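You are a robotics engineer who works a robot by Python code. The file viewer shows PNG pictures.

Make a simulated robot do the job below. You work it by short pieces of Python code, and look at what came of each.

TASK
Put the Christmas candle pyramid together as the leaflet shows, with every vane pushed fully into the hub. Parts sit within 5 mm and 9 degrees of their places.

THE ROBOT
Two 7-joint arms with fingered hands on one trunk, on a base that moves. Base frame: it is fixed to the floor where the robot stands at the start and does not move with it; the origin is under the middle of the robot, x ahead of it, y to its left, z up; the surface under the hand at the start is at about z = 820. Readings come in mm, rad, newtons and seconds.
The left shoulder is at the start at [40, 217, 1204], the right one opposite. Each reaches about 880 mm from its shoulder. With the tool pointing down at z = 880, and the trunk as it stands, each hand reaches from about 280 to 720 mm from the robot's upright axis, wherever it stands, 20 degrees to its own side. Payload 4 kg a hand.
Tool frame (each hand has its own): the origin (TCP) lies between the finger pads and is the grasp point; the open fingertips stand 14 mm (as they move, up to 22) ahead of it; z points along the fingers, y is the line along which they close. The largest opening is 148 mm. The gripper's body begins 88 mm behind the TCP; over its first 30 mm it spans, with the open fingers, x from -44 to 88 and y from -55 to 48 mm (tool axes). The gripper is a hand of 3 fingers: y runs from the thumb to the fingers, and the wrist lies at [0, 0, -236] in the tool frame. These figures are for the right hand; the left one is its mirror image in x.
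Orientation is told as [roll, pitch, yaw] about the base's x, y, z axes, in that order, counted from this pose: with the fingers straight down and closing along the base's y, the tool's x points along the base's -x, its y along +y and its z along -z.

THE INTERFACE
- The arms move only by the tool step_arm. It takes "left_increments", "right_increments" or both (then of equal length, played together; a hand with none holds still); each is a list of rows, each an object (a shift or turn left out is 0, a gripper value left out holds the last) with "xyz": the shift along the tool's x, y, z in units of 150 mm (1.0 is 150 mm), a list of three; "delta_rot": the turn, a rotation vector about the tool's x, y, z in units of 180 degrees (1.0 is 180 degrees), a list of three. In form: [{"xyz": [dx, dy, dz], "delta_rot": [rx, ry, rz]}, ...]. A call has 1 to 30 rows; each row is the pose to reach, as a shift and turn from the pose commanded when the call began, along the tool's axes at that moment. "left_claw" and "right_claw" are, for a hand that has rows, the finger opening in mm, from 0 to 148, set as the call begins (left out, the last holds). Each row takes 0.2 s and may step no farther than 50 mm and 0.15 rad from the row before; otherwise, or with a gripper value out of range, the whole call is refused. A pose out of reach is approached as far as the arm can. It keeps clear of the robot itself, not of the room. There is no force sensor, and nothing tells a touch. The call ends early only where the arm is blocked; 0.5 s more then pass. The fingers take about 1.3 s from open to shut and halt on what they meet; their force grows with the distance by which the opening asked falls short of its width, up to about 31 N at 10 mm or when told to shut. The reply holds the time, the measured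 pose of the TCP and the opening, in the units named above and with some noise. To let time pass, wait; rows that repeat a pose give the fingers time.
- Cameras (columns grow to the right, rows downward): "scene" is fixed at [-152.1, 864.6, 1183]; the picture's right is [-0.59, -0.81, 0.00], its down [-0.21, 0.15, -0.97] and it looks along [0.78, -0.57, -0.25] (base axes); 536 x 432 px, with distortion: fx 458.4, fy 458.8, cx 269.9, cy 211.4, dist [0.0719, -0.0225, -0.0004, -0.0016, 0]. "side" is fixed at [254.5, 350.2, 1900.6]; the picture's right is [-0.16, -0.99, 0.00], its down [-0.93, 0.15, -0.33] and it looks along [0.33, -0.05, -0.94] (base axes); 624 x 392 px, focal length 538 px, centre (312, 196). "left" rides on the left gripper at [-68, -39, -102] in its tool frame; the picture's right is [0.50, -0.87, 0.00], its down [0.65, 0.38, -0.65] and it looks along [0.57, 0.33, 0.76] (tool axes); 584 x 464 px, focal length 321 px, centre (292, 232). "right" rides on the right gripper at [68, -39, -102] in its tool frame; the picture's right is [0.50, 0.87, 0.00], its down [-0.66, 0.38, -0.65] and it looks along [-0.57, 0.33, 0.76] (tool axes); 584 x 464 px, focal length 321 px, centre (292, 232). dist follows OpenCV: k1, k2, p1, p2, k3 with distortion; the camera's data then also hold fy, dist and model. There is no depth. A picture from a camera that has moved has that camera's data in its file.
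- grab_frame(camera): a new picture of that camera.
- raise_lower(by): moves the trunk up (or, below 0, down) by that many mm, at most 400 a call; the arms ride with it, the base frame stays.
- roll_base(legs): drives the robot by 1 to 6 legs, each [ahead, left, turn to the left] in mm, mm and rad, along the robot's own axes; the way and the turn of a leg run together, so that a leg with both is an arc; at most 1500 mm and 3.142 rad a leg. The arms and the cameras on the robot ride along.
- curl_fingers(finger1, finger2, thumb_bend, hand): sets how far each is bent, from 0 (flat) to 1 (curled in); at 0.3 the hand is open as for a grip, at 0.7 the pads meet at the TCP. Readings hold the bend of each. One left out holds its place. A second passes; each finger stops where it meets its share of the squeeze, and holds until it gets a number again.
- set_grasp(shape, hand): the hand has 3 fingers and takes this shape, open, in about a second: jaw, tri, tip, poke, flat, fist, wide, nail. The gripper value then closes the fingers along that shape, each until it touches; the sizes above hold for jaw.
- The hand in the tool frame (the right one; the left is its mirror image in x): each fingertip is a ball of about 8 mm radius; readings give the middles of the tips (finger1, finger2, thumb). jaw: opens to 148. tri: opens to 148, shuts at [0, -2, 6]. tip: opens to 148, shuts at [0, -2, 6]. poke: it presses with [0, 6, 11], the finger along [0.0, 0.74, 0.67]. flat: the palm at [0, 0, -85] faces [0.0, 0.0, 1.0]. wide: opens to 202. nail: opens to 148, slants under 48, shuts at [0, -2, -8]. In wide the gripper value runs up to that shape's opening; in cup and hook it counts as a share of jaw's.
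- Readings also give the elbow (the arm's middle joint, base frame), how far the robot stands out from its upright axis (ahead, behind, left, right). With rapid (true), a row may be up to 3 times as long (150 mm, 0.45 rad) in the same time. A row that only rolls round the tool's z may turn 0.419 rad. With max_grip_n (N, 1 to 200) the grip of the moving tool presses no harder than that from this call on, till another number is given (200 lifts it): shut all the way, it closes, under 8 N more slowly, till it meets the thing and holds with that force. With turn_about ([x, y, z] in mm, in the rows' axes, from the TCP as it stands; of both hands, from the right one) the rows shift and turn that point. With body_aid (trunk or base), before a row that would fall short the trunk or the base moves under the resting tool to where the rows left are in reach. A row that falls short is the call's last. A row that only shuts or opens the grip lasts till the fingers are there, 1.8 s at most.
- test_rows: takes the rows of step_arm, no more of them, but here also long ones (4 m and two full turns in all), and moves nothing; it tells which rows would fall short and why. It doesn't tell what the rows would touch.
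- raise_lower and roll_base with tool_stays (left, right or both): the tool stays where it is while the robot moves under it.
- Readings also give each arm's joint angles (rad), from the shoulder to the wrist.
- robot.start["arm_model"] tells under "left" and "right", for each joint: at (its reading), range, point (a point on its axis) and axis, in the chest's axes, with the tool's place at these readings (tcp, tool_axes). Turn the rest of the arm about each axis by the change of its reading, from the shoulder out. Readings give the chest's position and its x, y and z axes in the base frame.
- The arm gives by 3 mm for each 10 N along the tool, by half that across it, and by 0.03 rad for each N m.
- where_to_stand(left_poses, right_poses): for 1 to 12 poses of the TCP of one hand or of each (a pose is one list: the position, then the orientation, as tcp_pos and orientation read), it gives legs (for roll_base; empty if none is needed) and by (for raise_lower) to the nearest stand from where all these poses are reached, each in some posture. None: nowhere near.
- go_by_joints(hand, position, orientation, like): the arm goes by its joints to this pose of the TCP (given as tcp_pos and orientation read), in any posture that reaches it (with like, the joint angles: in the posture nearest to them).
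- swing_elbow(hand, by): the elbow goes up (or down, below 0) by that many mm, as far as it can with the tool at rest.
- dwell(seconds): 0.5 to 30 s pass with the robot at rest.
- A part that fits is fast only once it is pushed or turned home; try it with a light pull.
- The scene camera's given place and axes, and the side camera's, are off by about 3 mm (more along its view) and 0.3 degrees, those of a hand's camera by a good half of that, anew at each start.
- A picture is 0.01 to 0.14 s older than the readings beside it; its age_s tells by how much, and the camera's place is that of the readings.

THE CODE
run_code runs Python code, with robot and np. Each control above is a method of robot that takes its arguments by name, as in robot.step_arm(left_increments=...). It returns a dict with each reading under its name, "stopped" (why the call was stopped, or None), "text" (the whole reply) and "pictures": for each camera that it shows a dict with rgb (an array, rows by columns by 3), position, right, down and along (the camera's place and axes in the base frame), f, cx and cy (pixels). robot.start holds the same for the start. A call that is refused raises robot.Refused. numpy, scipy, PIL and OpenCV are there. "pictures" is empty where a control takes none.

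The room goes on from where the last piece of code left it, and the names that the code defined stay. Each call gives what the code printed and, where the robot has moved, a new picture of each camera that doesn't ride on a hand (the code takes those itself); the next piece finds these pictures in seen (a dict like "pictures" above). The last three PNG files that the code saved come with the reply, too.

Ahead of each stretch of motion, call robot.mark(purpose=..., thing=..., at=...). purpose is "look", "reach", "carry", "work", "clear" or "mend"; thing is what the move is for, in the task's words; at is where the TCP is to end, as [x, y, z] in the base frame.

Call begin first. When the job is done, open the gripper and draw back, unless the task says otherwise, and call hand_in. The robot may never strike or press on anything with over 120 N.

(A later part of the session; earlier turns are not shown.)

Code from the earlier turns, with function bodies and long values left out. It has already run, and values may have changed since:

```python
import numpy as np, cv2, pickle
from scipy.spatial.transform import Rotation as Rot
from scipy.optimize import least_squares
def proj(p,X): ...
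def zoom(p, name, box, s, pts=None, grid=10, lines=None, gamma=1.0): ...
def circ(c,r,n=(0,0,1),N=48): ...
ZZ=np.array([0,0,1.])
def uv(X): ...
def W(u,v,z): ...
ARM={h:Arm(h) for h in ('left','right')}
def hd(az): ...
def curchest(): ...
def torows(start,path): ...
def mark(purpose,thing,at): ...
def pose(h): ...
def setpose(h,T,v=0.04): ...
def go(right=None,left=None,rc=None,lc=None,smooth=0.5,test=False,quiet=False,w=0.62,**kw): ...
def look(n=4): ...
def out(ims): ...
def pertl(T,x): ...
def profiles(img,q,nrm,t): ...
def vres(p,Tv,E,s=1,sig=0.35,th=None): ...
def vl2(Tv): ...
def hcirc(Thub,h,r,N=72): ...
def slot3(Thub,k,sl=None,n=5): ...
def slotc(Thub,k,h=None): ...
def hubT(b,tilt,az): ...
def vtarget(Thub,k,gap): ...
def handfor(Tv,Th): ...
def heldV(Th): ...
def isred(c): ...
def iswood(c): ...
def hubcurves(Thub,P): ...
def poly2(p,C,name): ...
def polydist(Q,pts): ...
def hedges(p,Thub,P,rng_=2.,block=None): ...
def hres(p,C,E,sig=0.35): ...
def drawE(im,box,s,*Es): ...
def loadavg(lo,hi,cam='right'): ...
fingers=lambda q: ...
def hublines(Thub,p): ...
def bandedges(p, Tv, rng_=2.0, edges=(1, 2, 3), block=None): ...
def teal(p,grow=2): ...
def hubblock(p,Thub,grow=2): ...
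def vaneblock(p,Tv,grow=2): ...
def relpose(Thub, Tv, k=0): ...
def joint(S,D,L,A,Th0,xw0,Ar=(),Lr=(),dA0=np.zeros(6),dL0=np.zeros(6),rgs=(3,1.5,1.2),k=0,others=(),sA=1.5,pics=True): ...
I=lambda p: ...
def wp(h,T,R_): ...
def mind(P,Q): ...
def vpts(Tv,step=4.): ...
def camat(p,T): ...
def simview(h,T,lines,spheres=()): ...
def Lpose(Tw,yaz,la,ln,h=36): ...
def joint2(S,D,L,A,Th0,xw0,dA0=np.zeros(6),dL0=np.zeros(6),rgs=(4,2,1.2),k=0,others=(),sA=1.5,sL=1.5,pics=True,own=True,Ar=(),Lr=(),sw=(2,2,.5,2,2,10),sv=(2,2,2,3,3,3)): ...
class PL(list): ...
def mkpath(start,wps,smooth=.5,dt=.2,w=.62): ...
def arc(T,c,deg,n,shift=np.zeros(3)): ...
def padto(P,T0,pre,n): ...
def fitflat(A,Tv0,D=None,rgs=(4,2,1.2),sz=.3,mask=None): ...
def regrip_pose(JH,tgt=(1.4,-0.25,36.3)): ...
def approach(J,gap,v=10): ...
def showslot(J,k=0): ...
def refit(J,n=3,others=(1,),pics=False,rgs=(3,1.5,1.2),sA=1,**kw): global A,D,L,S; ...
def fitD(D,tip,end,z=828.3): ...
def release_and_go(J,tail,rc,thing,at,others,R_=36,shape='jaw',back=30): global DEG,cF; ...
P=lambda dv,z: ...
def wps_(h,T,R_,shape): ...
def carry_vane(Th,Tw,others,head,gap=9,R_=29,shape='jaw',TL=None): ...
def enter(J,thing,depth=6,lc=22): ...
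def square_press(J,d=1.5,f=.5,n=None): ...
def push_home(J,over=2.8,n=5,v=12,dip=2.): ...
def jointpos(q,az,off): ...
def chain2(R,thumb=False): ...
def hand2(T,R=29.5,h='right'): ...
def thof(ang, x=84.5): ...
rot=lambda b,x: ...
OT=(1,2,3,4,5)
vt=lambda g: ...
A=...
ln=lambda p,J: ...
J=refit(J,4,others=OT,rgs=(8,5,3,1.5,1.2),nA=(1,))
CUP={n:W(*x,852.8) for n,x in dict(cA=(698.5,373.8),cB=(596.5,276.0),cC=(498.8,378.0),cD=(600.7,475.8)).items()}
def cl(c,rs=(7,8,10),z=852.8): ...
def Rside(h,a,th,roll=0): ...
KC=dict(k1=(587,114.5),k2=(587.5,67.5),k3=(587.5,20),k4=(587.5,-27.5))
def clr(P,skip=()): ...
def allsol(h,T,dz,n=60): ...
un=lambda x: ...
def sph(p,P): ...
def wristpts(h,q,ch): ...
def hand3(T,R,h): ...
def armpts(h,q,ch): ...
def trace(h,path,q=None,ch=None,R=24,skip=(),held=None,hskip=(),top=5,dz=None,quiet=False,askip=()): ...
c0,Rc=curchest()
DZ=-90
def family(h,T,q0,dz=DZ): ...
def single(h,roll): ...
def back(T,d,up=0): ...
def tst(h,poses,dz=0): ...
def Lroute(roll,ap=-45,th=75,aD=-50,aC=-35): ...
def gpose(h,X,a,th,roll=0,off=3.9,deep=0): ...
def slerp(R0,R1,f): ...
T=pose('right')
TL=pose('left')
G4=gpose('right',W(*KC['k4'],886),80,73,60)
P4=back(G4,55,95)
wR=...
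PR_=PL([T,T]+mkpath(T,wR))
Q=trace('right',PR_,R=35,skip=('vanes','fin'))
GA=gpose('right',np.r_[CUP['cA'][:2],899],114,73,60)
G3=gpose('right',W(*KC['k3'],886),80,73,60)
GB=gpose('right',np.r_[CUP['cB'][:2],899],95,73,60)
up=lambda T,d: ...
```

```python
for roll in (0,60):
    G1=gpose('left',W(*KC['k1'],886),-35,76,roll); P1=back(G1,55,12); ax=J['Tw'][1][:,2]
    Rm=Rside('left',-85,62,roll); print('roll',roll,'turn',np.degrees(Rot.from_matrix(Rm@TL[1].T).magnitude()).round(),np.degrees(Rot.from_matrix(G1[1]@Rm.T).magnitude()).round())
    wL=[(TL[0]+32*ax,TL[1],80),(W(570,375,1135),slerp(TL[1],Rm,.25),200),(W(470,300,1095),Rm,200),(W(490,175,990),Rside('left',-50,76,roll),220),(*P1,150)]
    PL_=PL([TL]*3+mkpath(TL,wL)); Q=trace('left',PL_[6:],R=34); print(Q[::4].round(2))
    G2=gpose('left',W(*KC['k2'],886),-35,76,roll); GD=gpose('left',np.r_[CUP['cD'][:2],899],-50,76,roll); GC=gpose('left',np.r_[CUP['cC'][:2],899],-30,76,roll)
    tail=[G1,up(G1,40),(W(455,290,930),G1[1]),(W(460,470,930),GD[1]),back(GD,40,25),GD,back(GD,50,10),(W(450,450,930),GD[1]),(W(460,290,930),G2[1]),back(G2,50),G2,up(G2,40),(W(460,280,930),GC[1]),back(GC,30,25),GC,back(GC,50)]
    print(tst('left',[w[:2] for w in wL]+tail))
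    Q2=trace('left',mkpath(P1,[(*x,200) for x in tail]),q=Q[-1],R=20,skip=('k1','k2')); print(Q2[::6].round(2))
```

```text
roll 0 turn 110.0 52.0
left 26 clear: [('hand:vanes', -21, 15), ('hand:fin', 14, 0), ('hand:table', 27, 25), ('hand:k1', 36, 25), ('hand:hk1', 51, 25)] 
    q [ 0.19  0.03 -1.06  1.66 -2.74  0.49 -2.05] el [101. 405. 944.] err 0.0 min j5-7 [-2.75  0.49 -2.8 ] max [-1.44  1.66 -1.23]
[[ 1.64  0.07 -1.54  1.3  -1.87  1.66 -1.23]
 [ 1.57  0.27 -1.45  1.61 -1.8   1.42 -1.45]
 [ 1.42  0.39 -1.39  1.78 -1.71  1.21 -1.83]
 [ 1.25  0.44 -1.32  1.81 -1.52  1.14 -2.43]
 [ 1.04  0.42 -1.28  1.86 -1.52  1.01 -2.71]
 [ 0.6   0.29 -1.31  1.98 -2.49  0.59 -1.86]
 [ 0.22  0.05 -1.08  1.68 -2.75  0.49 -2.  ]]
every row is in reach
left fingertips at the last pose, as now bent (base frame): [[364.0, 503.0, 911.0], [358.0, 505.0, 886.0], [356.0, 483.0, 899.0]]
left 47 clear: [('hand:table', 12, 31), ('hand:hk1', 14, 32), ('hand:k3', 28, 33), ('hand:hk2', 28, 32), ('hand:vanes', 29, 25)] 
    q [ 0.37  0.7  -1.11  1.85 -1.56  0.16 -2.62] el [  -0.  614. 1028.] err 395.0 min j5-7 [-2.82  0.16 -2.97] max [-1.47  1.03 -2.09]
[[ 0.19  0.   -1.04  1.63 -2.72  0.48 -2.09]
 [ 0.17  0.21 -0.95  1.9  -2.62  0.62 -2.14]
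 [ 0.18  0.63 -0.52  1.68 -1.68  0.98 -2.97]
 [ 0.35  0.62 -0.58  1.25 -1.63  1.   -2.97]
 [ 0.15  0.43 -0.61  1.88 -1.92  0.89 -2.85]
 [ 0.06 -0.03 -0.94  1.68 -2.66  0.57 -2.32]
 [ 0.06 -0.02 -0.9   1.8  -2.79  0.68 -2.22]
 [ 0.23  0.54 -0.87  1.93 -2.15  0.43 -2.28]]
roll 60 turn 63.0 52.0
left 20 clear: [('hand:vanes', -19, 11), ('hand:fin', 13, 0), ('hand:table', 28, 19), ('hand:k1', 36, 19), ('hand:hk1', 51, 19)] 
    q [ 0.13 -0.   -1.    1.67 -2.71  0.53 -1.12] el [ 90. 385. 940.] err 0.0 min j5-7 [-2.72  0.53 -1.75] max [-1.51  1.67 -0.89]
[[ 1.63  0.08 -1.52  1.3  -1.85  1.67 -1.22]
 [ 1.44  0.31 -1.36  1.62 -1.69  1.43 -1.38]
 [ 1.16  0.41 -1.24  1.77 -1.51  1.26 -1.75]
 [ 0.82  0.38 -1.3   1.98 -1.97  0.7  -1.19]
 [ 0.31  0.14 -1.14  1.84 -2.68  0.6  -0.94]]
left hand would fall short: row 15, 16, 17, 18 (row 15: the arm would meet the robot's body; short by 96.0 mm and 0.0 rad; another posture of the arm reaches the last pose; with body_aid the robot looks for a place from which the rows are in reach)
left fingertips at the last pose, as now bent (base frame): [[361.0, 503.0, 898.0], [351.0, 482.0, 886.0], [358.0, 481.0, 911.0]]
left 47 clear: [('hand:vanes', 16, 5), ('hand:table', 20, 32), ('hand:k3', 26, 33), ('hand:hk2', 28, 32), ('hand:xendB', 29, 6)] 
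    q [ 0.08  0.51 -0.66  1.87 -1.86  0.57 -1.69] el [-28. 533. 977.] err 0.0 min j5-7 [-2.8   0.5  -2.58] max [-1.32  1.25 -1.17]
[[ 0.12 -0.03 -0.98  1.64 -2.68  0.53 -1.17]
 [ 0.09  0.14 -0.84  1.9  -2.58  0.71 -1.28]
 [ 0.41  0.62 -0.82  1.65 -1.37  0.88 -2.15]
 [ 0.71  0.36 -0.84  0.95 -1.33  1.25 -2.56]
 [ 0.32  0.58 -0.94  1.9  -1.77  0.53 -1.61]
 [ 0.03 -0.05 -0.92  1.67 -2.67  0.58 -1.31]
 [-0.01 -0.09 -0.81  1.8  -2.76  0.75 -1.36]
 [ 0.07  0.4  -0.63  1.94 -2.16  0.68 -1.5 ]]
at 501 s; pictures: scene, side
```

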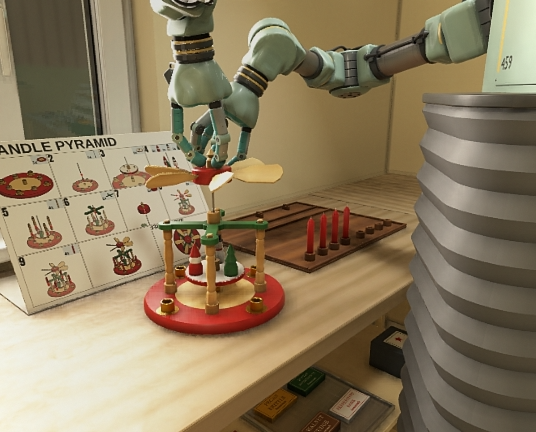

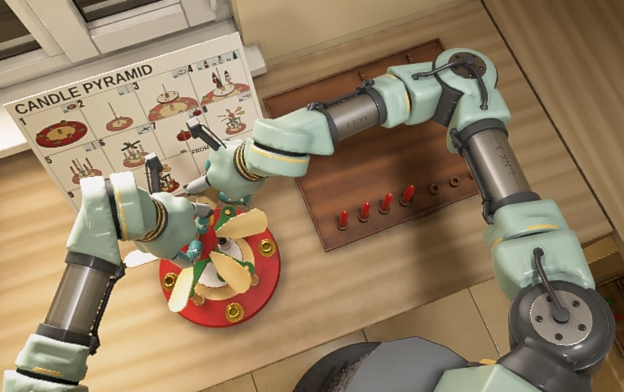

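```python
def postures(h,T,dz,q3s):
    c=c0+ZZ*dz; A_=ARM[h]; o=[]
    for q3 in q3s:
        for sg in (1,-1):
            for tr in range(12):
                q=np.array([.7,.5,q3,1.5,*np.random.uniform([-2.8,.2,-3],[2.8,1.8,3])]); q[5]*=sg
                def f(x):
                    qq=np.r_[x[:2],q3,x[2:]]; p,R,_,_=A_.fk(qq); return np.r_[p-Rc.T@(T[0]-c),200*Rot.from_matrix(R@(Rc.T@T[1]).T).as_rotvec()]
                s=least_squares(f,np.r_[q[:2],q[3:]],max_nfev=30); qq=np.r_[s.x[:2],q3,s.x[2:]]; qq[4:]=(qq[4:]+np.pi)%(2*np.pi)-np.pi
                if s.cost<.5 and qq[5]*sg>0 and np.all(qq>A_.rg[:,0]) and np.all(qq<A_.rg[:,1]): o.append(qq); break
    return o
def run(h,q,path,dz,mid=0.):
    c=c0+ZZ*dz; A_=ARM[h]; Q=[q]; we=0; E=[]
    for T in path:
        q,e=A_.ik(q,Rc.T@(T[0]-c),Rc.T@T[1],mid=mid,it=25); we=max(we,e); Q.append(q); E.append(uv(A_.fk(q)[2][3]@Rc.T+c))
    Q=np.array(Q); m=np.minimum(Q-A_.rg[:,0],A_.rg[:,1]-Q).min(0)
    return 'margin %s |j6| %.2f step %.2f err %.0f elz %d-%d'%(m.round(1),np.abs(Q[:,5]).min(),np.abs(np.diff(Q,axis=0)).max(),we,min(e[2] for e in E),max(e[2] for e in E))
def Ltail(roll,ap=-35,th=76):
    G1=gpose('left',W(*KC['k1'],886),ap,th,roll); G2=gpose('left',W(*KC['k2'],886),ap,th,roll); GD=gpose('left',np.r_[CUP['cD'][:2],899],-50,th,roll); GC=gpose('left',np.r_[CUP['cC'][:2],899],-35,th,roll)
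    return back(G1,55,12),[G1,up(G1,40),(W(455,290,930),G1[1]),(W(460,470,930),GD[1]),back(GD,40,25),GD,back(GD,50,10),(W(450,450,930),GD[1]),(W(460,290,930),G2[1]),back(G2,50),G2,up(G2,40),(W(460,280,930),GC[1]),back(GC,30,25),GC,back(GC,50)]
for roll in (0,60):
    P1,tail=Ltail(roll); path=mkpath(P1,[(*x,200) for x in tail])
    for q in postures('left',P1,0,(-2.2,-1.8,-1.4)): print('L',roll,q.round(2),run('left',q,path,0))
```

```text
L 0 [ 1.03 -0.02 -2.2   1.66  2.11  0.91  0.18] margin [1.6 0.2 0.  0.5 0.6 1.6 1.1] |j6| 0.28 step 0.54 err 0 elz 1053-1224
L 0 [ 1.03 -0.02 -2.2   1.66 -0.55 -0.91 -2.48] margin [1.6 0.2 0.1 0.5 0.9 1.6 0.3] |j6| 0.44 step 0.43 err 0 elz 1060-1224
L 0 [ 0.74  0.11 -1.8   1.66  2.32  0.58 -0.24] margin [1.5 0.3 0.6 0.5 0.1 1.7 2.5] |j6| 0.11 step 0.42 err 0 elz 1024-1094
L 0 [ 0.44  0.12 -1.4   1.66 -0.01 -0.39  2.26] margin [1.5 0.3 0.7 0.5 2.7 1.8 0.7] |j6| 0.04 step 0.23 err 0 elz 960-1153
L 60 [ 1.02 -0.03 -2.2   1.67  2.11  0.93  1.2 ] margin [1.6 0.2 0.  0.5 0.6 1.6 0.1] |j6| 0.32 step 0.48 err 0 elz 1053-1223
L 60 [ 1.02 -0.03 -2.2   1.67 -0.54 -0.93 -1.45] margin [1.6 0.2 0.1 0.5 0.9 1.7 1.3] |j6| 0.45 step 0.45 err 0 elz 1057-1224
L 60 [ 0.73  0.1  -1.8   1.67  2.33  0.6   0.78] margin [1.5 0.3 0.6 0.5 0.1 1.7 1.4] |j6| 0.04 step 0.39 err 0 elz 1022-1092
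L 60 [ 0.73  0.1  -1.8   1.67 -0.51 -0.6  -2.05] margin [1.5 0.3 0.6 0.5 1.4 1.7 0.4] |j6| 0.05 step 0.43 err 0 elz 1022-1096
L 60 [ 0.43  0.11 -1.4   1.67 -0.02 -0.41 -2.98] margin [1.5 0.3 0.7 0.5 2.7 1.8 0. ] |j6| 0.02 step 0.23 err 0 elz 962-1148
at 501 s; pictures: none, as the robot has not moved
```

```python
def Rtail(roll,ap=80,th=73):
    G4=gpose('right',W(*KC['k4'],886),ap,th,roll); GA=gpose('right',np.r_[CUP['cA'][:2],899],114,th,roll); G3=gpose('right',W(*KC['k3'],886),ap,th,roll); GB=gpose('right',np.r_[CUP['cB'][:2],899],105,th,roll)
    return back(G4,55,8),[G4,up(G4,45),(W(700,150,935),GA[1]),(W(735,300,925),GA[1]),up(GA,22),GA,back(GA,60),(W(690,120,940),GA[1]),back(G3,50,30),G3,up(G3,45),up(GB,22),GB,back(GB,60)]
for roll in (60,-60):
  for dz in (0,-120):
    P1,tail=Rtail(roll); path=mkpath(P1,[(*x,200) for x in tail])
    for q in postures('right',P1,dz,(-1.6,-1.0,-0.5)): print('R',roll,dz,q.round(2),run('right',q,path,dz))
```

```text
R 60 0 [ 0.12  1.49 -1.6   1.4   0.3   1.51  2.31] margin [1.3 0.9 0.  0.5 2.3 1.2 0. ] |j6| 0.85 step 0.39 err 0 elz 1155-1260
R 60 0 [ 0.12  1.49 -1.6   1.4  -1.96 -1.51  0.05] margin [1.3 1.  0.9 0.5 0.  1.3 2. ] |j6| 0.66 step 0.23 err 0 elz 1125-1259
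R 60 0 [-0.41  1.47 -1.    1.4   0.24  1.46  2.38] margin [0.7 0.9 0.  0.5 2.3 1.2 0. ] |j6| 0.85 step 0.78 err 0 elz 1155-1260
R 60 0 [-0.41  1.47 -1.    1.4  -2.06 -1.46  0.08] margin [0.7 1.  0.8 0.5 0.  1.3 2. ] |j6| 0.66 step 0.40 err 0 elz 1126-1257
R 60 0 [-0.8   1.42 -0.5   1.4   0.15  1.39  2.49] margin [0.4 0.9 0.  0.5 2.3 1.2 0. ] |j6| 0.85 step 0.78 err 0 elz 1155-1260
R 60 0 [-0.8   1.42 -0.5   1.4  -2.2  -1.39  0.14] margin [0.4 1.  0.8 0.5 0.  1.3 2. ] |j6| 0.66 step 0.64 err 0 elz 1126-1254
R 60 -120 [ 0.19  1.81 -1.6   1.73  0.29  1.45  2.39] margin [0.  0.  1.  0.4 1.8 1.2 0. ] |j6| 0.61 step 0.74 err 244 elz 1190-1283
R 60 -120 [ 0.19  1.81 -1.6   1.73 -2.02 -1.45  0.08] margin [1.3 0.7 0.3 0.4 0.  1.4 2. ] |j6| 0.53 step 1.27 err 0 elz 1110-1251
R 60 -120 [-0.73  1.89 -1.    1.73  0.42  1.77  2.03] margin [0.  0.  1.4 0.4 1.8 1.1 0. ] |j6| 0.61 step 0.66 err 244 elz 1190-1283
R 60 -120 [-0.73  1.89 -1.    1.73 -1.62 -1.77 -0.01] margin [0.  0.  1.6 0.4 0.7 1.1 2.5] |j6| 0.78 step 0.38 err 230 elz 1224-1283
R -60 0 [ 0.12  1.49 -1.6   1.4   0.3   1.51  0.22] margin [1.2 1.  1.  0.5 2.1 1.3 1.7] |j6| 0.64 step 0.26 err 0 elz 1116-1259
R -60 0 [ 0.12  1.49 -1.6   1.4  -1.96 -1.51 -2.05] margin [1.3 1.  0.9 0.5 0.  1.3 0.8] |j6| 0.66 step 0.23 err 0 elz 1125-1259
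R -60 0 [-0.41  1.47 -1.    1.4   0.24  1.46  0.29] margin [0.6 1.  1.5 0.5 1.7 1.2 1.5] |j6| 0.65 step 0.33 err 0 elz 1098-1257
R -60 0 [-0.41  1.47 -1.    1.4  -2.06 -1.46 -2.01] margin [0.7 1.  0.8 0.5 0.  1.3 0.8] |j6| 0.66 step 0.40 err 0 elz 1126-1257
R -60 0 [-0.8   1.42 -0.5   1.4   0.15  1.39  0.39] margin [0.3 0.9 1.6 0.5 1.6 1.2 1.5] |j6| 0.66 step 0.39 err 0 elz 1091-1254
R -60 0 [-0.8   1.42 -0.5   1.4  -2.2  -1.39 -1.96] margin [0.4 1.  0.8 0.5 0.  1.3 0.8] |j6| 0.66 step 0.64 err 0 elz 1126-1254
R -60 -120 [ 0.19  1.81 -1.6   1.73  0.29  1.45  0.29] margin [0.9 0.7 1.  0.4 1.6 1.3 1. ] |j6| 0.53 step 0.63 err 0 elz 1004-1253
R -60 -120 [ 0.19  1.81 -1.6   1.73 -2.02 -1.45 -2.02] margin [1.3 0.7 0.3 0.4 0.  1.4 0.9] |j6| 0.53 step 1.27 err 0 elz 1110-1251
R -60 -120 [-0.73  1.89 -1.    1.73  0.42  1.77 -0.07] margin [0.  0.  1.4 0.4 1.9 1.1 2.1] |j6| 0.60 step 0.70 err 244 elz 1185-1283
R -60 -120 [-0.73  1.89 -1.    1.73 -1.62 -1.77 -2.11] margin [0.  0.  1.6 0.4 0.7 1.1 0.7] |j6| 0.78 step 0.42 err 230 elz 1224-1283
at 501 s; pictures: none, as the robot has not moved
```

```python
def byelbow(h,T,dz,elz,sg=1,n=25):
    c=c0+ZZ*dz; A_=ARM[h]; o=[]
    for tr in range(n):
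        q=np.r_[np.random.uniform([-.3,0,-2.3],[1.8,1.8,0]),1.5,np.random.uniform([-2.8,.2,-3],[2.8,1.8,3])]; q[5]*=sg
        def f(x):
            p,R,P,_=A_.fk(x); return np.r_[p-Rc.T@(T[0]-c),200*Rot.from_matrix(R@(Rc.T@T[1]).T).as_rotvec(),(P[3]@Rc.T+c)[2]-elz]
        s=least_squares(f,q,max_nfev=30); qq=(s.x+np.pi)%(2*np.pi)-np.pi; y=A_.fk(qq)[2][3][1]*(1 if h=='left' else -1)
        if s.cost<.5 and qq[5]*sg>0 and np.all(qq>A_.rg[:,0]) and np.all(qq<A_.rg[:,1]): o.append((y,qq))
    return max(o,key=lambda x:x[0])[1] if o else None
for ap in (60,80):
  for dz in (-60,-150):
    P1,tail=Rtail(60,ap); path=mkpath(P1,[(*x,200) for x in tail])
    for elz in (980,1040,1100):
        q=byelbow('right',P1,dz,elz,1,10)
        if q is not None: print('R',ap,dz,elz,q.round(2),run('right',q,path,dz))
```

```text
R 60 -60 980 [-0.76  0.31  0.98  1.89 -1.54  1.4  -2.34] margin [0.4 0.7 1.6 0.4 1.1 1.  0.3] |j6| 1.04 step 0.22 err 0 elz 956-1028
R 60 -60 1040 [-0.96  0.47  0.81  1.89 -1.18  1.07 -2.42] margin [0.1 0.9 1.8 0.4 1.3 1.1 0.3] |j6| 0.48 step 0.31 err 0 elz 1020-1081
R 60 -60 1100 [-1.14  0.64  0.66  1.89 -0.74  0.84 -2.66] margin [0.  1.  1.9 0.4 1.5 1.2 0.2] |j6| 0.37 step 0.41 err 0 elz 1032-1150
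R 60 -150 980 [-1.05  0.48  1.03  2.09 -1.2   1.08 -2.15] margin [0.  0.9 1.5 0.2 1.4 1.2 0.5] |j6| 0.50 step 0.61 err 0 elz 963-1076
R 60 -150 1040 [ 1.89  2.55 -2.19  2.09 -0.88  0.86 -2.33] margin [0.7 0.  0.  0.2 2.  1.4 0. ] |j6| 0.24 step 0.30 err 0 elz 1037-1152
R 60 -150 1100 [ 1.69  2.43 -2.25  2.09 -0.46  0.72 -2.67] margin [1.  0.1 0.  0.2 2.4 1.4 0. ] |j6| 0.24 step 0.30 err 0 elz 1089-1148
R 80 -60 980 [-0.6   0.54  0.95  1.58 -1.69  1.89 -2.67] margin [0.6 0.8 1.6 0.6 0.9 0.8 0.3] |j6| 1.59 step 0.23 err 0 elz 923-1012
R 80 -60 1040 [-0.82  0.69  0.77  1.58 -1.29  1.56 -2.7 ] margin [0.3 0.9 1.8 0.6 1.2 1.1 0.3] |j6| 0.96 step 0.31 err 0 elz 998-1063
R 80 -60 1100 [-1.02  0.86  0.63  1.58 -0.9   1.33 -2.85] margin [0.1 1.  1.8 0.6 1.4 1.2 0.1] |j6| 0.63 step 0.46 err 0 elz 1029-1144
R 80 -150 980 [-0.93  0.71  1.    1.79 -1.25  1.55 -2.47] margin [0.2 1.1 1.6 0.4 1.3 1.2 0.5] |j6| 0.72 step 0.53 err 0 elz 957-1055
R 80 -150 1040 [ 1.98  2.32 -2.2   1.79 -0.95  1.35 -2.61] margin [0.8 0.2 0.  0.4 1.9 1.4 0. ] |j6| 0.52 step 0.31 err 0 elz 1033-1151
R 80 -150 1100 [ 1.73  2.19 -2.22  1.79 -0.63  1.22 -2.82] margin [1.  0.4 0.  0.4 2.2 1.4 0. ] |j6| 0.52 step 0.31 err 0 elz 1096-1150
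at 501 s; pictures: none, as the robot has not moved
```

```python
def jline(h,qa,qb,ch=None,R=34,n=24,show=False):
    c,Rc_=ch or curchest(); best={}; TT=[]
    for i,s in enumerate(np.linspace(0,1,n+1)):
        q=qa+s*(qb-qa); p,Rm,_,_=ARM[h].fk(q); T=(Rc_@p+c,Rc_@Rm); TT.append(T); AP,P=armpts(h,q,(c,Rc_))
        for nm,S_ in (('hand',hand3(T,R,h)),('arm',AP)):
            for k,d in clr(S_).items():
                if d<best.get((nm,k),(1e9,))[0]: best[nm,k]=(d,i)
    X=np.array([t[0] for t in TT]); d=un(X[-1]-X[0]); dev=np.linalg.norm(np.cross(X-X[0],d),axis=1).max()
    print(h,'dev %d sink %d'%(dev,min(X[0,2],X[-1,2])-X[:,2].min()),[(a+':'+b,round(float(d)),i) for (a,b),(d,i) in sorted(best.items(),key=lambda x:x[1][0])[:4]])
    if show: print([uv(x).round().astype(int).tolist() for x in X[::3]])
    return TT
def ikq(h,q,T,ch=None):
    c,Rc_=ch or curchest(); return ARM[h].ik(np.array(q,float),Rc_.T@(T[0]-c),Rc_.T@T[1])[0]
G1=gpose('left',W(*KC['k1'],886),-35,76,60); ax=J['Tw'][1][:,2]
for mid in (W(560,350,1150),W(500,290,1150),W(470,230,1130)):
    wL=[(TL[0]+32*ax,TL[1],80),(mid,TL[1],200)]; Q=trace('left',mkpath(TL,wL)[3:],R=30,quiet=True)
    for hz in (40,110):
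        P1=back(G1,60,hz); qb=byelbow('left',P1,0,1180+hz*.5,-1,10); print(uv(mid),hz,Q[-1].round(2),qb.round(2)); jline('left',Q[-1],qb,show=True)
print()
G4=gpose('right',W(*KC['k4'],886),70,73,60)
wR=[(T[0]-30*T[1][:,2]+2*hd(330),T[1],70),(T[0]-45*T[1][:,2]+45*hd(300),T[1],180),(W(700,170,1100),T[1],240)]
Q=trace('right',mkpath(T,wR),R=35,quiet=True)
for elz in (1070,1110):
    P4=back(G4,55,95); qb=byelbow('right',P4,0,elz,1,15); print(Q[-1].round(2),qb.round(2),uv(armpts('right',qb,curchest())[1][3]).round()); jline('right',Q[-1],qb,show=True)
```

```text
Traceback (most recent call last):
  File "code293", line 18, in <module>
    P1=back(G1,60,hz); qb=byelbow('left',P1,0,1180+hz*.5,-1,10); print(uv(mid),hz,Q[-1].round(2),qb.round(2)); jline('left',Q[-1],qb,show=True)
                                                                                                 ^^^^^^^^
AttributeError: 'NoneType' object has no attribute 'round'
at 501 s; pictures: none, as the robot has not moved
```

```python
qL0=[1.02,-0.03,-2.2,1.67,-0.54,-0.93,-1.45]
for mid in (W(560,350,1150),W(500,290,1150),W(470,230,1130)):
    wL=[(TL[0]+32*ax,TL[1],80),(mid,TL[1],200)]; Q=trace('left',mkpath(TL,wL)[3:],R=30,quiet=True)
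    for hz in (40,110):
        P1=back(G1,60,hz); qb=ikq('left',qL0,P1); print(uv(mid),hz,Q[-1].round(2),qb.round(2),uv(armpts('left',qb,curchest())[1][3]).round()); jline('left',Q[-1],qb,show=True)
print()
G4=gpose('right',W(*KC['k4'],886),70,73,60)
wR=[(T[0]-30*T[1][:,2]+2*hd(330),T[1],70),(T[0]-45*T[1][:,2]+45*hd(300),T[1],180),(W(700,170,1100),T[1],240)]
Q=trace('right',mkpath(T,wR),R=35,quiet=True)
for elz in (1070,1110):
    P4=back(G4,55,95); qb=byelbow('right',P4,0,elz,1,25); print(Q[-1].round(2),qb.round(2),uv(armpts('right',qb,curchest())[1][3]).round()); jline('right',Q[-1],qb,show=True)
```

```text
[ 560.  350. 1150.] 40 [ 1.73  0.07 -1.55  1.43 -1.82  1.71 -1.02] [ 1.07 -0.01 -2.18  1.77 -0.44 -0.97 -1.51] [ 297.  525. 1111.]
left dev 71 sink 0 [('hand:vanes', -21, 15), ('arm:vanes', -21, 15), ('hand:fin', 23, 2), ('hand:k1', 38, 22)]
[[560, 350, 1150], [566, 298, 1103], [564, 243, 1068], [560, 194, 1045], [556, 156, 1028], [555, 133, 1013], [554, 126, 992], [547, 133, 963], [531, 149, 927]]
[ 560.  350. 1150.] 110 [ 1.73  0.07 -1.55  1.43 -1.82  1.71 -1.02] [ 1.2   0.   -2.11  1.97 -0.22 -1.06 -1.61] [ 314.  540. 1153.]
left dev 86 sink 0 [('hand:vanes', 7, 5), ('arm:vanes', 19, 16), ('hand:fin', 30, 1), ('hand:k1', 68, 24)]
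[[560, 350, 1150], [560, 288, 1114], [552, 225, 1093], [543, 172, 1085], [539, 134, 1083], [540, 114, 1079], [543, 112, 1064], [543, 125, 1036], [531, 149, 997]]
[ 500.  290. 1150.] 40 [ 1.73  0.06 -1.51  1.73 -1.85  1.67 -0.7 ] [ 1.07 -0.01 -2.18  1.77 -0.44 -0.97 -1.51] [ 297.  525. 1111.]
left dev 100 sink 0 [('arm:vanes', 4, 15), ('hand:vanes', 14, 15), ('hand:k1', 39, 22), ('hand:table', 57, 24)]
[[500, 290, 1150], [498, 238, 1111], [494, 188, 1084], [494, 145, 1068], [501, 116, 1055], [514, 103, 1038], [528, 105, 1011], [536, 122, 973], [531, 149, 927]]
[ 500.  290. 1150.] 110 [ 1.73  0.06 -1.51  1.73 -1.85  1.67 -0.7 ] [ 1.2   0.   -2.11  1.97 -0.22 -1.06 -1.61] [ 314.  540. 1153.]
left dev 121 sink 0 [('hand:vanes', 36, 24), ('arm:vanes', 42, 17), ('hand:k1', 68, 24), ('hand:fin', 87, 0)]
[[500, 290, 1150], [490, 231, 1120], [478, 175, 1107], [473, 129, 1105], [479, 100, 1107], [495, 88, 1101], [515, 94, 1082], [530, 116, 1045], [531, 149, 997]]
[ 470.  230. 1130.] 40 [ 1.71 -0.04 -1.52  1.84 -1.89  1.6  -0.46] [ 1.07 -0.01 -2.18  1.77 -0.44 -0.97 -1.51] [ 297.  525. 1111.]
left dev 120 sink 0 [('arm:vanes', 21, 15), ('hand:vanes', 38, 16), ('hand:k1', 38, 22), ('hand:table', 57, 24)]
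[[470, 230, 1130], [460, 183, 1099], [453, 138, 1080], [454, 102, 1071], [467, 80, 1063], [489, 74, 1048], [512, 85, 1020], [529, 111, 978], [531, 149, 927]]
[ 470.  230. 1130.] 110 [ 1.71 -0.04 -1.52  1.84 -1.89  1.6  -0.46] [ 1.2   0.   -2.11  1.97 -0.22 -1.06 -1.61] [ 314.  540. 1153.]
left dev 144 sink 0 [('hand:vanes', 36, 24), ('arm:vanes', 55, 17), ('hand:k1', 68, 24), ('hand:xendB', 88, 24)]
[[470, 230, 1130], [451, 178, 1107], [435, 129, 1101], [431, 91, 1106], [442, 67, 1112], [467, 62, 1109], [498, 76, 1088], [522, 106, 1049], [531, 149, 997]]

[ 1.3   1.34 -1.27  2.16 -2.21  1.3  -0.6 ] [-0.8   0.49  0.96  1.81 -1.43  1.5  -2.43] [ 209. -265. 1070.]
right dev 128 sink 2 [('hand:vanes', -9, 12), ('hand:k3', 23, 21), ('hand:k4', 26, 22), ('hand:k2', 29, 20)]
[[700, 170, 1100], [670, 211, 1085], [640, 240, 1071], [617, 250, 1059], [605, 238, 1047], [604, 200, 1029], [603, 132, 1006], [593, 36, 985], [563, -83, 983]]
[ 1.3   1.34 -1.27  2.16 -2.21  1.3  -0.6 ] [-0.94  0.58  0.87  1.81 -1.21  1.31 -2.48] [ 213. -294. 1110.]
right dev 145 sink 6 [('hand:vanes', -19, 9), ('hand:k3', 26, 21), ('hand:k2', 27, 20), ('hand:k4', 30, 23)]
[[700, 170, 1100], [664, 207, 1075], [628, 233, 1055], [600, 242, 1040], [585, 230, 1027], [582, 193, 1011], [584, 128, 992], [580, 33, 978], [563, -83, 983]]
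at 501 s; pictures: none, as the robot has not moved
```

```python
wL=[(TL[0]+32*ax,TL[1],80),(W(575,350,1145),TL[1],180),(W(490,230,1150),TL[1],220)]; PLp=PL([TL]*3+mkpath(TL,wL)); Q=trace('left',PLp[5:],R=30,skip=('fin',))
P1=back(G1,45,150); qb=ikq('left',qL0,P1); print(Q[-1].round(2),qb.round(2),uv(armpts('left',qb,curchest())[1][3]).round()); TT=jline('left',Q[-1],qb,show=True)
P1b,tail=Ltail(60); print(run('left',qb,mkpath(P1,[(*x,200) for x in [back(G1,35,25)]+tail]),0))
for pw,f_ in ((W(660,-30,1070),.5),(W(640,-70,1060),.7)):
    Pw=(pw,slerp(T[1],G4[1],f_))
    wR=[(T[0]-30*T[1][:,2]+2*hd(330),T[1],70),(T[0]-45*T[1][:,2]+45*hd(300),T[1],180),(W(695,130,1095),slerp(T[1],Pw[1],.5),240),(*Pw,220)]
    Q=trace('right',mkpath(T,wR),R=35,skip=('vanes','fin')); print('hands',min(mind(hand3(Pw,35,'right'),hand3(t,34,'left'))[0] for t in TT+[G1,gpose('left',W(*KC['k2'],930),-35,76,60)]))
    print('k1,k2 in right cam',[proj(camat(A,Pw),W(*KC[k],z))[0].round() for k in('k1','k2') for z in(830,920)],uv(camat(A,Pw)['position']).round())
    for dz in (0,-80):
        ch=(c0+dz*ZZ,Rc); P4=back(G4,55,60); qb_=ikq('right',[-0.8,0.49,0.96,1.81,-1.43,1.5,-2.43],P4,ch); print(dz,qb_.round(2)); jline('right',Q[-1],qb_,ch,show=True)
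out([simview('right',Pw,lambda p:[np.array([W(*KC[k],826),W(*KC[k],920)]) for k in KC],[(hand3(G1,30,'left'),(0,150,150)),(hand3(Pw,35,'right')[:-20],(0,200,200))])])
```

```text
left 8 clear: [('hand:vanes', 13, 0), ('hand:armD3', 121, 0), ('hand:armD5', 121, 0), ('hand:armC3', 122, 0), ('hand:armD7', 122, 0)] 
    q [ 1.76 -0.06 -1.51  1.74 -1.84  1.61 -0.55] el [ 346.  530. 1370.] err 0.0 min j5-7 [-1.88  1.61 -1.18] max [-1.84  1.71 -0.55]
[ 1.76 -0.06 -1.51  1.74 -1.84  1.61 -0.55] [ 1.28 -0.03 -2.05  2.01 -0.08 -1.09 -1.63] [ 330.  535. 1184.]
left dev 146 sink 0 [('hand:vanes', 38, 24), ('arm:vanes', 69, 18), ('hand:k1', 88, 24), ('hand:k2', 103, 24)]
[[490, 230, 1150], [472, 175, 1129], [455, 124, 1125], [449, 84, 1133], [459, 60, 1142], [482, 55, 1142], [511, 68, 1125], [535, 98, 1088], [543, 140, 1037]]
margin [1.6 0.2 0.1 0.5 0.9 1.7 1.3] |j6| 0.37 step 0.50 err 0 elz 1052-1220
right 13 clear: [('hand:postA', 59, 0), ('hand:xendA', 63, 0), ('hand:armA7', 66, 0), ('hand:armA5', 72, 0), ('hand:armA3', 80, 0)] 
    q [ 1.32  2.   -1.75  2.06 -0.88  0.54 -1.88] el [ 367. -339. 1324.] err 0.0 min j5-7 [-2.57  0.42 -1.88] max [-0.88  1.51 -0.38]
hands 112.7
k1,k2 in right cam [array([252., 212.]), array([210., 194.]), array([274., 238.]), array([236., 226.])] [ 674.  -81. 1186.]
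0 [-0.76  0.48  0.89  1.72 -1.45  1.5  -2.53]
right dev 232 sink 0 [('hand:k4', 3, 22), ('hand:k3', 5, 22), ('hand:k2', 20, 21), ('hand:vanes', 31, 13)]
[[660, -30, 1070], [669, 39, 1081], [658, 113, 1078], [637, 171, 1072], [621, 201, 1066], [618, 194, 1052], [621, 144, 1023], [610, 49, 982], [563, -83, 948]]
-80 [-0.84  0.51  1.05  1.91 -1.41  1.49 -2.31]
right dev 240 sink 0 [('hand:k3', -2, 21), ('hand:k2', 4, 20), ('hand:k4', 6, 21), ('hand:k1', 18, 19)]
[[660, -30, 990], [663, 46, 1007], [643, 123, 1011], [615, 180, 1014], [597, 207, 1018], [595, 196, 1016], [603, 142, 998], [599, 46, 968], [563, -83, 948]]
right 14 clear: [('hand:postA', 59, 0), ('hand:xendA', 63, 0), ('hand:armA7', 66, 0), ('hand:armA5', 72, 0), ('hand:armA3', 81, 0)] 
    q [ 1.61  2.12 -2.01  1.94 -0.74  0.77 -2.28] el [ 318. -349. 1279.] err 0.0 min j5-7 [-2.57  0.32 -2.28] max [-0.73  1.51 -0.38]
hands 126.3
k1,k2 in right cam [array([260., 202.]), array([218., 172.]), array([279., 226.]), array([239., 200.])] [ 652. -136. 1169.]
0 [-0.76  0.48  0.89  1.72 -1.45  1.5  -2.53]
right dev 265 sink 0 [('hand:k4', 4, 23), ('hand:k3', 6, 22), ('hand:k2', 20, 21), ('hand:vanes', 36, 14)]
[[640, -70, 1060], [666, -18, 1093], [668, 61, 1099], [650, 135, 1092], [627, 184, 1082], [617, 193, 1066], [618, 154, 1036], [610, 60, 989], [563, -83, 948]]
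-80 [-0.84  0.51  1.05  1.91 -1.41  1.49 -2.31]
right dev 277 sink 0 [('hand:k3', 1, 21), ('hand:k4', 8, 23), ('hand:k2', 9, 20), ('hand:k1', 22, 19)]
[[640, -70, 980], [661, -11, 1019], [654, 72, 1031], [628, 147, 1032], [601, 191, 1032], [592, 195, 1028], [598, 151, 1009], [598, 55, 974], [563, -83, 948]]
at 501 s; pictures: v187.png
```

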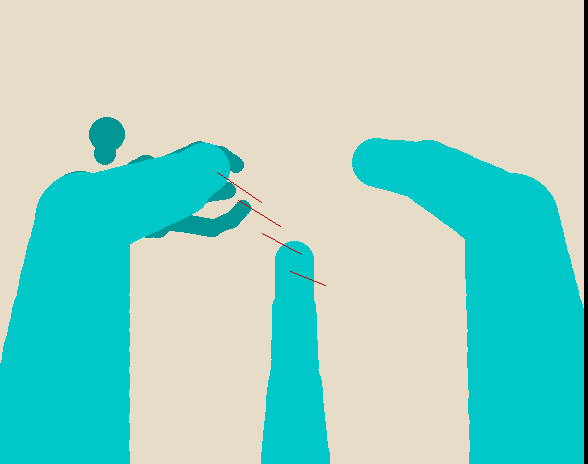

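```python
for m,fm in ((W(730,210,1105),0),(W(720,150,1105),.3),(W(700,100,1100),.6)):
    wR=[(T[0]-30*T[1][:,2]+2*hd(330),T[1],70),(T[0]-45*T[1][:,2]+45*hd(300),T[1],180),(m,slerp(T[1],G4[1],fm),220)]
    Q=trace('right',mkpath(T,wR),R=35,quiet=True); print('from',uv(m),Q[-1].round(2))
    for pw,elz in ((W(630,-40,1020),1100),(W(630,-40,1020),1150),(W(650,0,1030),1120)):
        Pw=(pw,Rside('right',80,73,60)); qb_=byelbow('right',Pw,0,elz,1,12)
        if qb_ is None: continue
        print('  to',uv(pw),qb_.round(2),uv(armpts('right',qb_,curchest())[1][3]).round()); jline('right',Q[-1],qb_,show=True)
```

```text
from [ 730.  210. 1105.] [ 1.35  1.2  -1.28  2.02 -2.22  1.35 -0.64]
  to [ 630.  -40. 1020.] [-0.7   0.79  0.8   1.71 -1.32  1.45 -2.38] [ 313. -291. 1100.]
right dev 101 sink 8 [('hand:vanes', -11, 9), ('hand:k4', 45, 22), ('hand:k3', 47, 21), ('hand:k2', 50, 20)]
[[730, 210, 1105], [700, 231, 1082], [674, 241, 1064], [654, 237, 1049], [643, 217, 1037], [639, 180, 1026], [639, 124, 1016], [637, 49, 1012], [630, -40, 1020]]
  to [ 630.  -40. 1020.] [-0.88  0.92  0.74  1.71 -1.03  1.26 -2.48] [ 324. -317. 1150.]
right dev 118 sink 18 [('hand:vanes', -6, 7), ('hand:k3', 38, 21), ('hand:k2', 39, 19), ('hand:k4', 39, 21)]
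[[730, 210, 1105], [694, 225, 1071], [662, 230, 1046], [637, 222, 1028], [623, 201, 1016], [619, 164, 1007], [621, 110, 1002], [626, 40, 1005], [630, -40, 1020]]
  to [ 650.    0. 1030.] [-0.7   0.9   0.69  1.77 -1.19  1.23 -2.28] [ 343. -298. 1120.]
right dev 103 sink 7 [('hand:vanes', -10, 9), ('hand:k3', 59, 21), ('hand:k4', 59, 23), ('hand:k2', 60, 20)]
[[730, 210, 1105], [698, 229, 1080], [671, 238, 1062], [651, 235, 1048], [640, 218, 1038], [638, 187, 1030], [641, 139, 1024], [647, 76, 1022], [650, 0, 1030]]
from [ 720.  150. 1105.] [ 1.11  1.49 -1.18  2.12 -1.99  0.88 -0.67]
  to [ 630.  -40. 1020.] [-0.7   0.79  0.8   1.71 -1.32  1.45 -2.38] [ 313. -291. 1100.]
right dev 84 sink 2 [('hand:vanes', 35, 10), ('hand:k4', 50, 23), ('hand:k3', 55, 21), ('hand:k2', 63, 20)]
[[720, 150, 1105], [707, 175, 1092], [692, 193, 1078], [678, 198, 1064], [667, 188, 1051], [660, 160, 1038], [655, 112, 1026], [646, 44, 1018], [630, -40, 1020]]
  to [ 630.  -40. 1020.] [-0.88  0.92  0.74  1.71 -1.03  1.26 -2.48] [ 324. -317. 1150.]
right dev 99 sink 10 [('hand:vanes', 41, 9), ('hand:k3', 44, 21), ('hand:k4', 45, 22), ('hand:k2', 48, 19)]
[[720, 150, 1105], [702, 170, 1083], [682, 182, 1062], [663, 185, 1045], [649, 174, 1030], [641, 147, 1019], [637, 101, 1011], [635, 38, 1010], [630, -40, 1020]]
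  to [ 650.    0. 1030.] [-0.7   0.9   0.69  1.77 -1.19  1.23 -2.28] [ 343. -298. 1120.]
right dev 86 sink 2 [('hand:vanes', 35, 10), ('hand:k4', 62, 23), ('hand:k3', 66, 22), ('hand:k2', 70, 21)]
[[720, 150, 1105], [705, 173, 1091], [689, 190, 1077], [674, 196, 1064], [663, 190, 1053], [658, 168, 1043], [656, 129, 1034], [655, 72, 1029], [650, 0, 1030]]
from [ 700.  100. 1100.] [ 0.93  1.72 -1.27  2.13 -1.38  0.31 -1.06]
  to [ 630.  -40. 1020.] [-0.7   0.79  0.8   1.71 -1.32  1.45 -2.38] [ 313. -291. 1100.]
right dev 89 sink 0 [('hand:vanes', 48, 11), ('hand:k4', 53, 23), ('hand:k3', 61, 22), ('hand:k2', 71, 20)]
[[700, 100, 1100], [694, 138, 1090], [685, 168, 1080], [675, 185, 1071], [668, 183, 1062], [665, 160, 1051], [662, 114, 1038], [652, 46, 1025], [630, -40, 1020]]
  to [ 630.  -40. 1020.] [-0.88  0.92  0.74  1.71 -1.03  1.26 -2.48] [ 324. -317. 1150.]
right dev 99 sink 5 [('hand:k4', 47, 22), ('hand:k3', 50, 21), ('hand:k2', 55, 19), ('hand:vanes', 58, 10)]
[[700, 100, 1100], [693, 131, 1083], [681, 156, 1067], [669, 169, 1052], [659, 167, 1039], [652, 145, 1028], [649, 103, 1019], [643, 40, 1014], [630, -40, 1020]]
  to [ 650.    0. 1030.] [-0.7   0.9   0.69  1.77 -1.19  1.23 -2.28] [ 343. -298. 1120.]
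right dev 91 sink 0 [('hand:vanes', 50, 11), ('hand:k4', 64, 24), ('hand:k3', 69, 23), ('hand:k2', 76, 21)]
[[700, 100, 1100], [694, 135, 1090], [684, 164, 1080], [674, 181, 1071], [667, 182, 1062], [664, 166, 1054], [663, 130, 1044], [660, 74, 1034], [650, 0, 1030]]
at 501 s; pictures: none, as the robot has not moved
```

```python
Pw=(W(690,10,1040),Rside('right',95,70,60))
wR=[(T[0]-30*T[1][:,2]+2*hd(330),T[1],70),(T[0]-45*T[1][:,2]+45*hd(300),T[1],180),(W(715,150,1085),slerp(T[1],Pw[1],.5),230),(*Pw,200)]
PR_=PL([T,T]+mkpath(T,wR)); Q=trace('right',PR_[3:],R=35,skip=('fin',),top=6); print(Q[::2].round(2))
print('hands',min(mind(hand3(Pw,35,'right'),hand3(t,34,'left'))[0] for t in TT+[G1,gpose('left',W(*KC['k2'],930),-35,76,60)]))
print('other vanes',[min(mind(hand3(a,35,'right'),vpts(vtarget(J['Tw'],j,-19),6))[0] for j in OT) for a in PR_[:10]],'own',[mind(hand3(a,35,'right'),vpts(J['Tv']))[0] for a in PR_[:8]])
for elz in (1080,1130): q_=byelbow('right',Pw,0,elz,1,12); print(None if q_ is None else q_.round(2))
go(right=PR_,test=True)
out([simview('right',Pw,lambda p:[np.array([W(*KC[k],826),W(*KC[k],920)]) for k in KC],[(hand3(G1,30,'left'),(0,150,150)),(hand3(Pw,35,'right')[:-20],(0,200,200))])])
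```

```text
right 13 clear: [('hand:vanes', -35, 0), ('hand:postA', 65, 0), ('hand:xendA', 69, 0), ('hand:armA7', 73, 0), ('hand:armA5', 79, 0), ('hand:armA3', 87, 0)] 
    q [ 1.83  1.61 -2.44  1.45 -0.4   1.29 -2.97] el [ 489. -280. 1277.] err 0.0 min j5-7 [-2.56  0.67 -2.97] max [-0.34  1.52 -0.4 ]
[[ 1.23  0.89 -1.24  2.05 -2.56  1.52 -0.4 ]
 [ 1.29  0.97 -1.26  2.1  -2.48  1.5  -0.41]
 [ 1.21  1.2  -1.19  2.12 -2.26  1.24 -0.55]
 [ 1.02  1.44 -1.14  2.02 -1.7   0.79 -1.01]
 [ 0.83  1.59 -1.18  1.83 -0.78  0.7  -2.03]
 [ 0.77  1.62 -1.34  1.59 -0.37  1.07 -2.8 ]
 [ 1.83  1.61 -2.44  1.45 -0.4   1.29 -2.97]]
hands 95.1
other vanes [6.0, 6.0, 6.3, 8.1, 13.8, 24.3, 44.2, 71.1, 94.5, 112.5] own [-1.4, -1.4, -0.4, 4.9, 15.5, 28.3, 44.2, 62.8]
[-0.14  0.89  0.57  1.45 -1.71  1.93 -2.49]
[-0.31  1.06  0.43  1.45 -1.35  1.65 -2.5 ]
16 rows: ok
at 501 s; pictures: scene, side, v188.png
```

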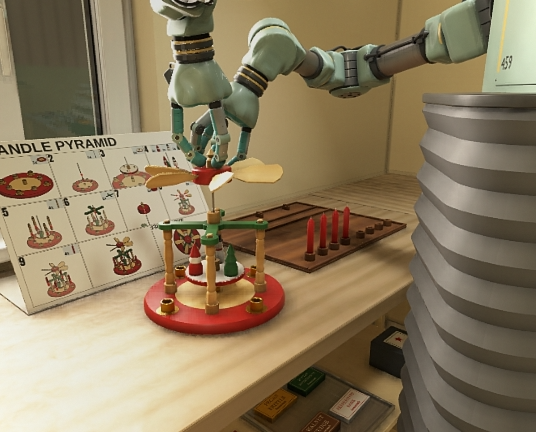

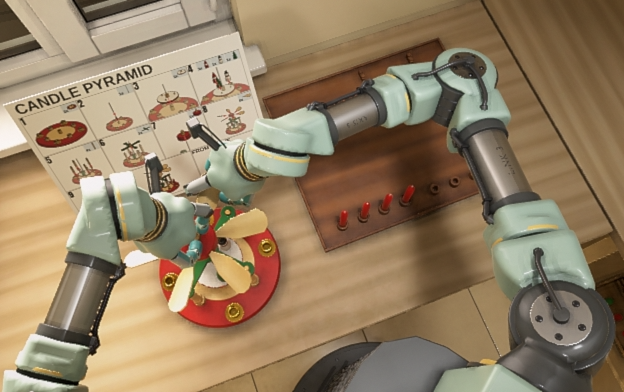

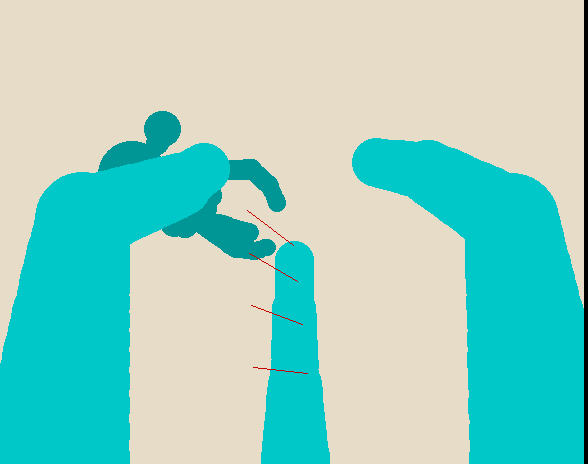

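```python
Pm=(W(715,135,1075),slerp(T[1],Pw[1],.65))
wR=[(T[0]-30*T[1][:,2]+2*hd(330),T[1],70),(T[0]-45*T[1][:,2]+45*hd(300),T[1],180),(*Pm,220)]
PR_=PL([T,T]+mkpath(T,wR)); print([min(mind(hand3(a,36,'right'),vpts(vtarget(J['Tw'],j,-19),6))[0] for j in OT) for a in PR_[:8]])
mark('clear','sixth vane',Pm[0])
go(right=PR_,rc=56)
S,D,L,A=look(3); out([I(L),I(A)])
for elz in (1080,1120): q_=byelbow('right',Pm,0,elz,1,12); print(None if q_ is None else q_.round(2))
```

```text
[5.8, 5.8, 6.1, 7.9, 13.9, 24.7, 44.0, 67.0]
right uv [ 714.05  136.13 1074.73] xyz [ 668.66  285.12 1074.73] z [ 0.07  0.84 -0.54] y [ 0.45 -0.51 -0.73] w 56.0 q [ 0.69  1.52 -0.96  1.86 -0.97  0.68 -1.81] el [ 507. -258. 1279.] t 504.6
  raw miss [-0.97  1.16 -0.28] rot deg [ 0.18 -0.17  0.13] rows 13
[ 0.13  0.89  0.3   1.84 -2.    1.63 -1.73]
[ 0.06  1.04  0.19  1.84 -1.79  1.38 -1.65]
at 505 s; pictures: scene, side, v189.png
```

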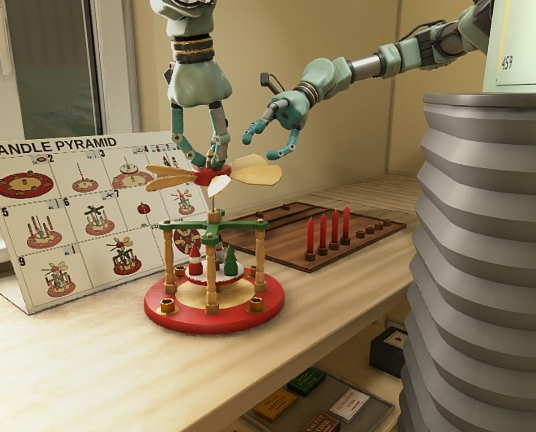

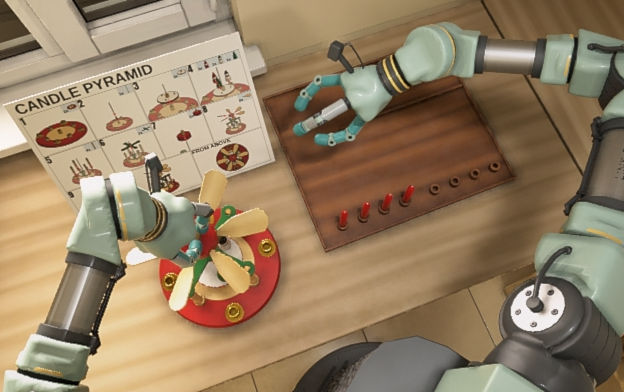

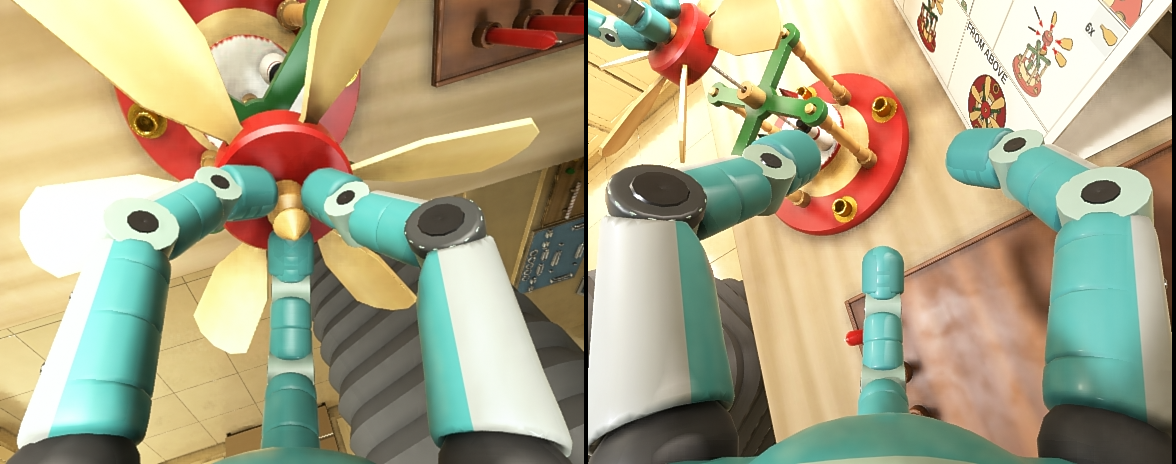

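```python
A_LF=A
J2=joint2(S,D,L,A,J['Th'],J['xw']+np.array([1,-.5,0,-2,1,-2]),others=(0,1,2,3,4,5),sL=1,dL0=J['dL'],rgs=(6,4,2,1.2),own=False,pics=False)
Tw=J2['Tw']; ln=lambda p:hublines(Tw,p)+[l for j in range(6) for l in vl2(vtarget(Tw,j,-19))[:1]]
edge=np.array([W(779,194,822),W(922,194,1092)]); bot=np.array([W(779,194,822),W(779,500,822)])
out([zoom(J2['L'],None,(180,60,420,200),4,lines=ln(J2['L'])),zoom(A,None,(0,0,584,260),1.7,lines=ln(A)+[edge,bot]+[circ(CUP[n],10.5) for n in CUP])])
out([zoom(D,None,(100,20,300,330),3,lines=[edge,bot]+ln(D)),zoom(J2['L'],None,(285,100,335,140),16)])
```

```text
n 0 0 {} {'body': 58, 'cone': 8} {'body': 6} rms [None, None, None, 0.46, 0.43, 0.33, None]
dA [0. 0. 0.] dL [-0.27  0.1   0.04] hub [ 597.78  376.14 1032.76   -0.61    6.67  325.68] in hand [-70.1 -49.4   8.6] [ 0.79  0.62 -0.03] [-0.05  0.01 -1.  ]
left tips centre in hub frame [ 1.6  -0.14 37.53]
at 505 s; pictures: v190.png, v191.png
```

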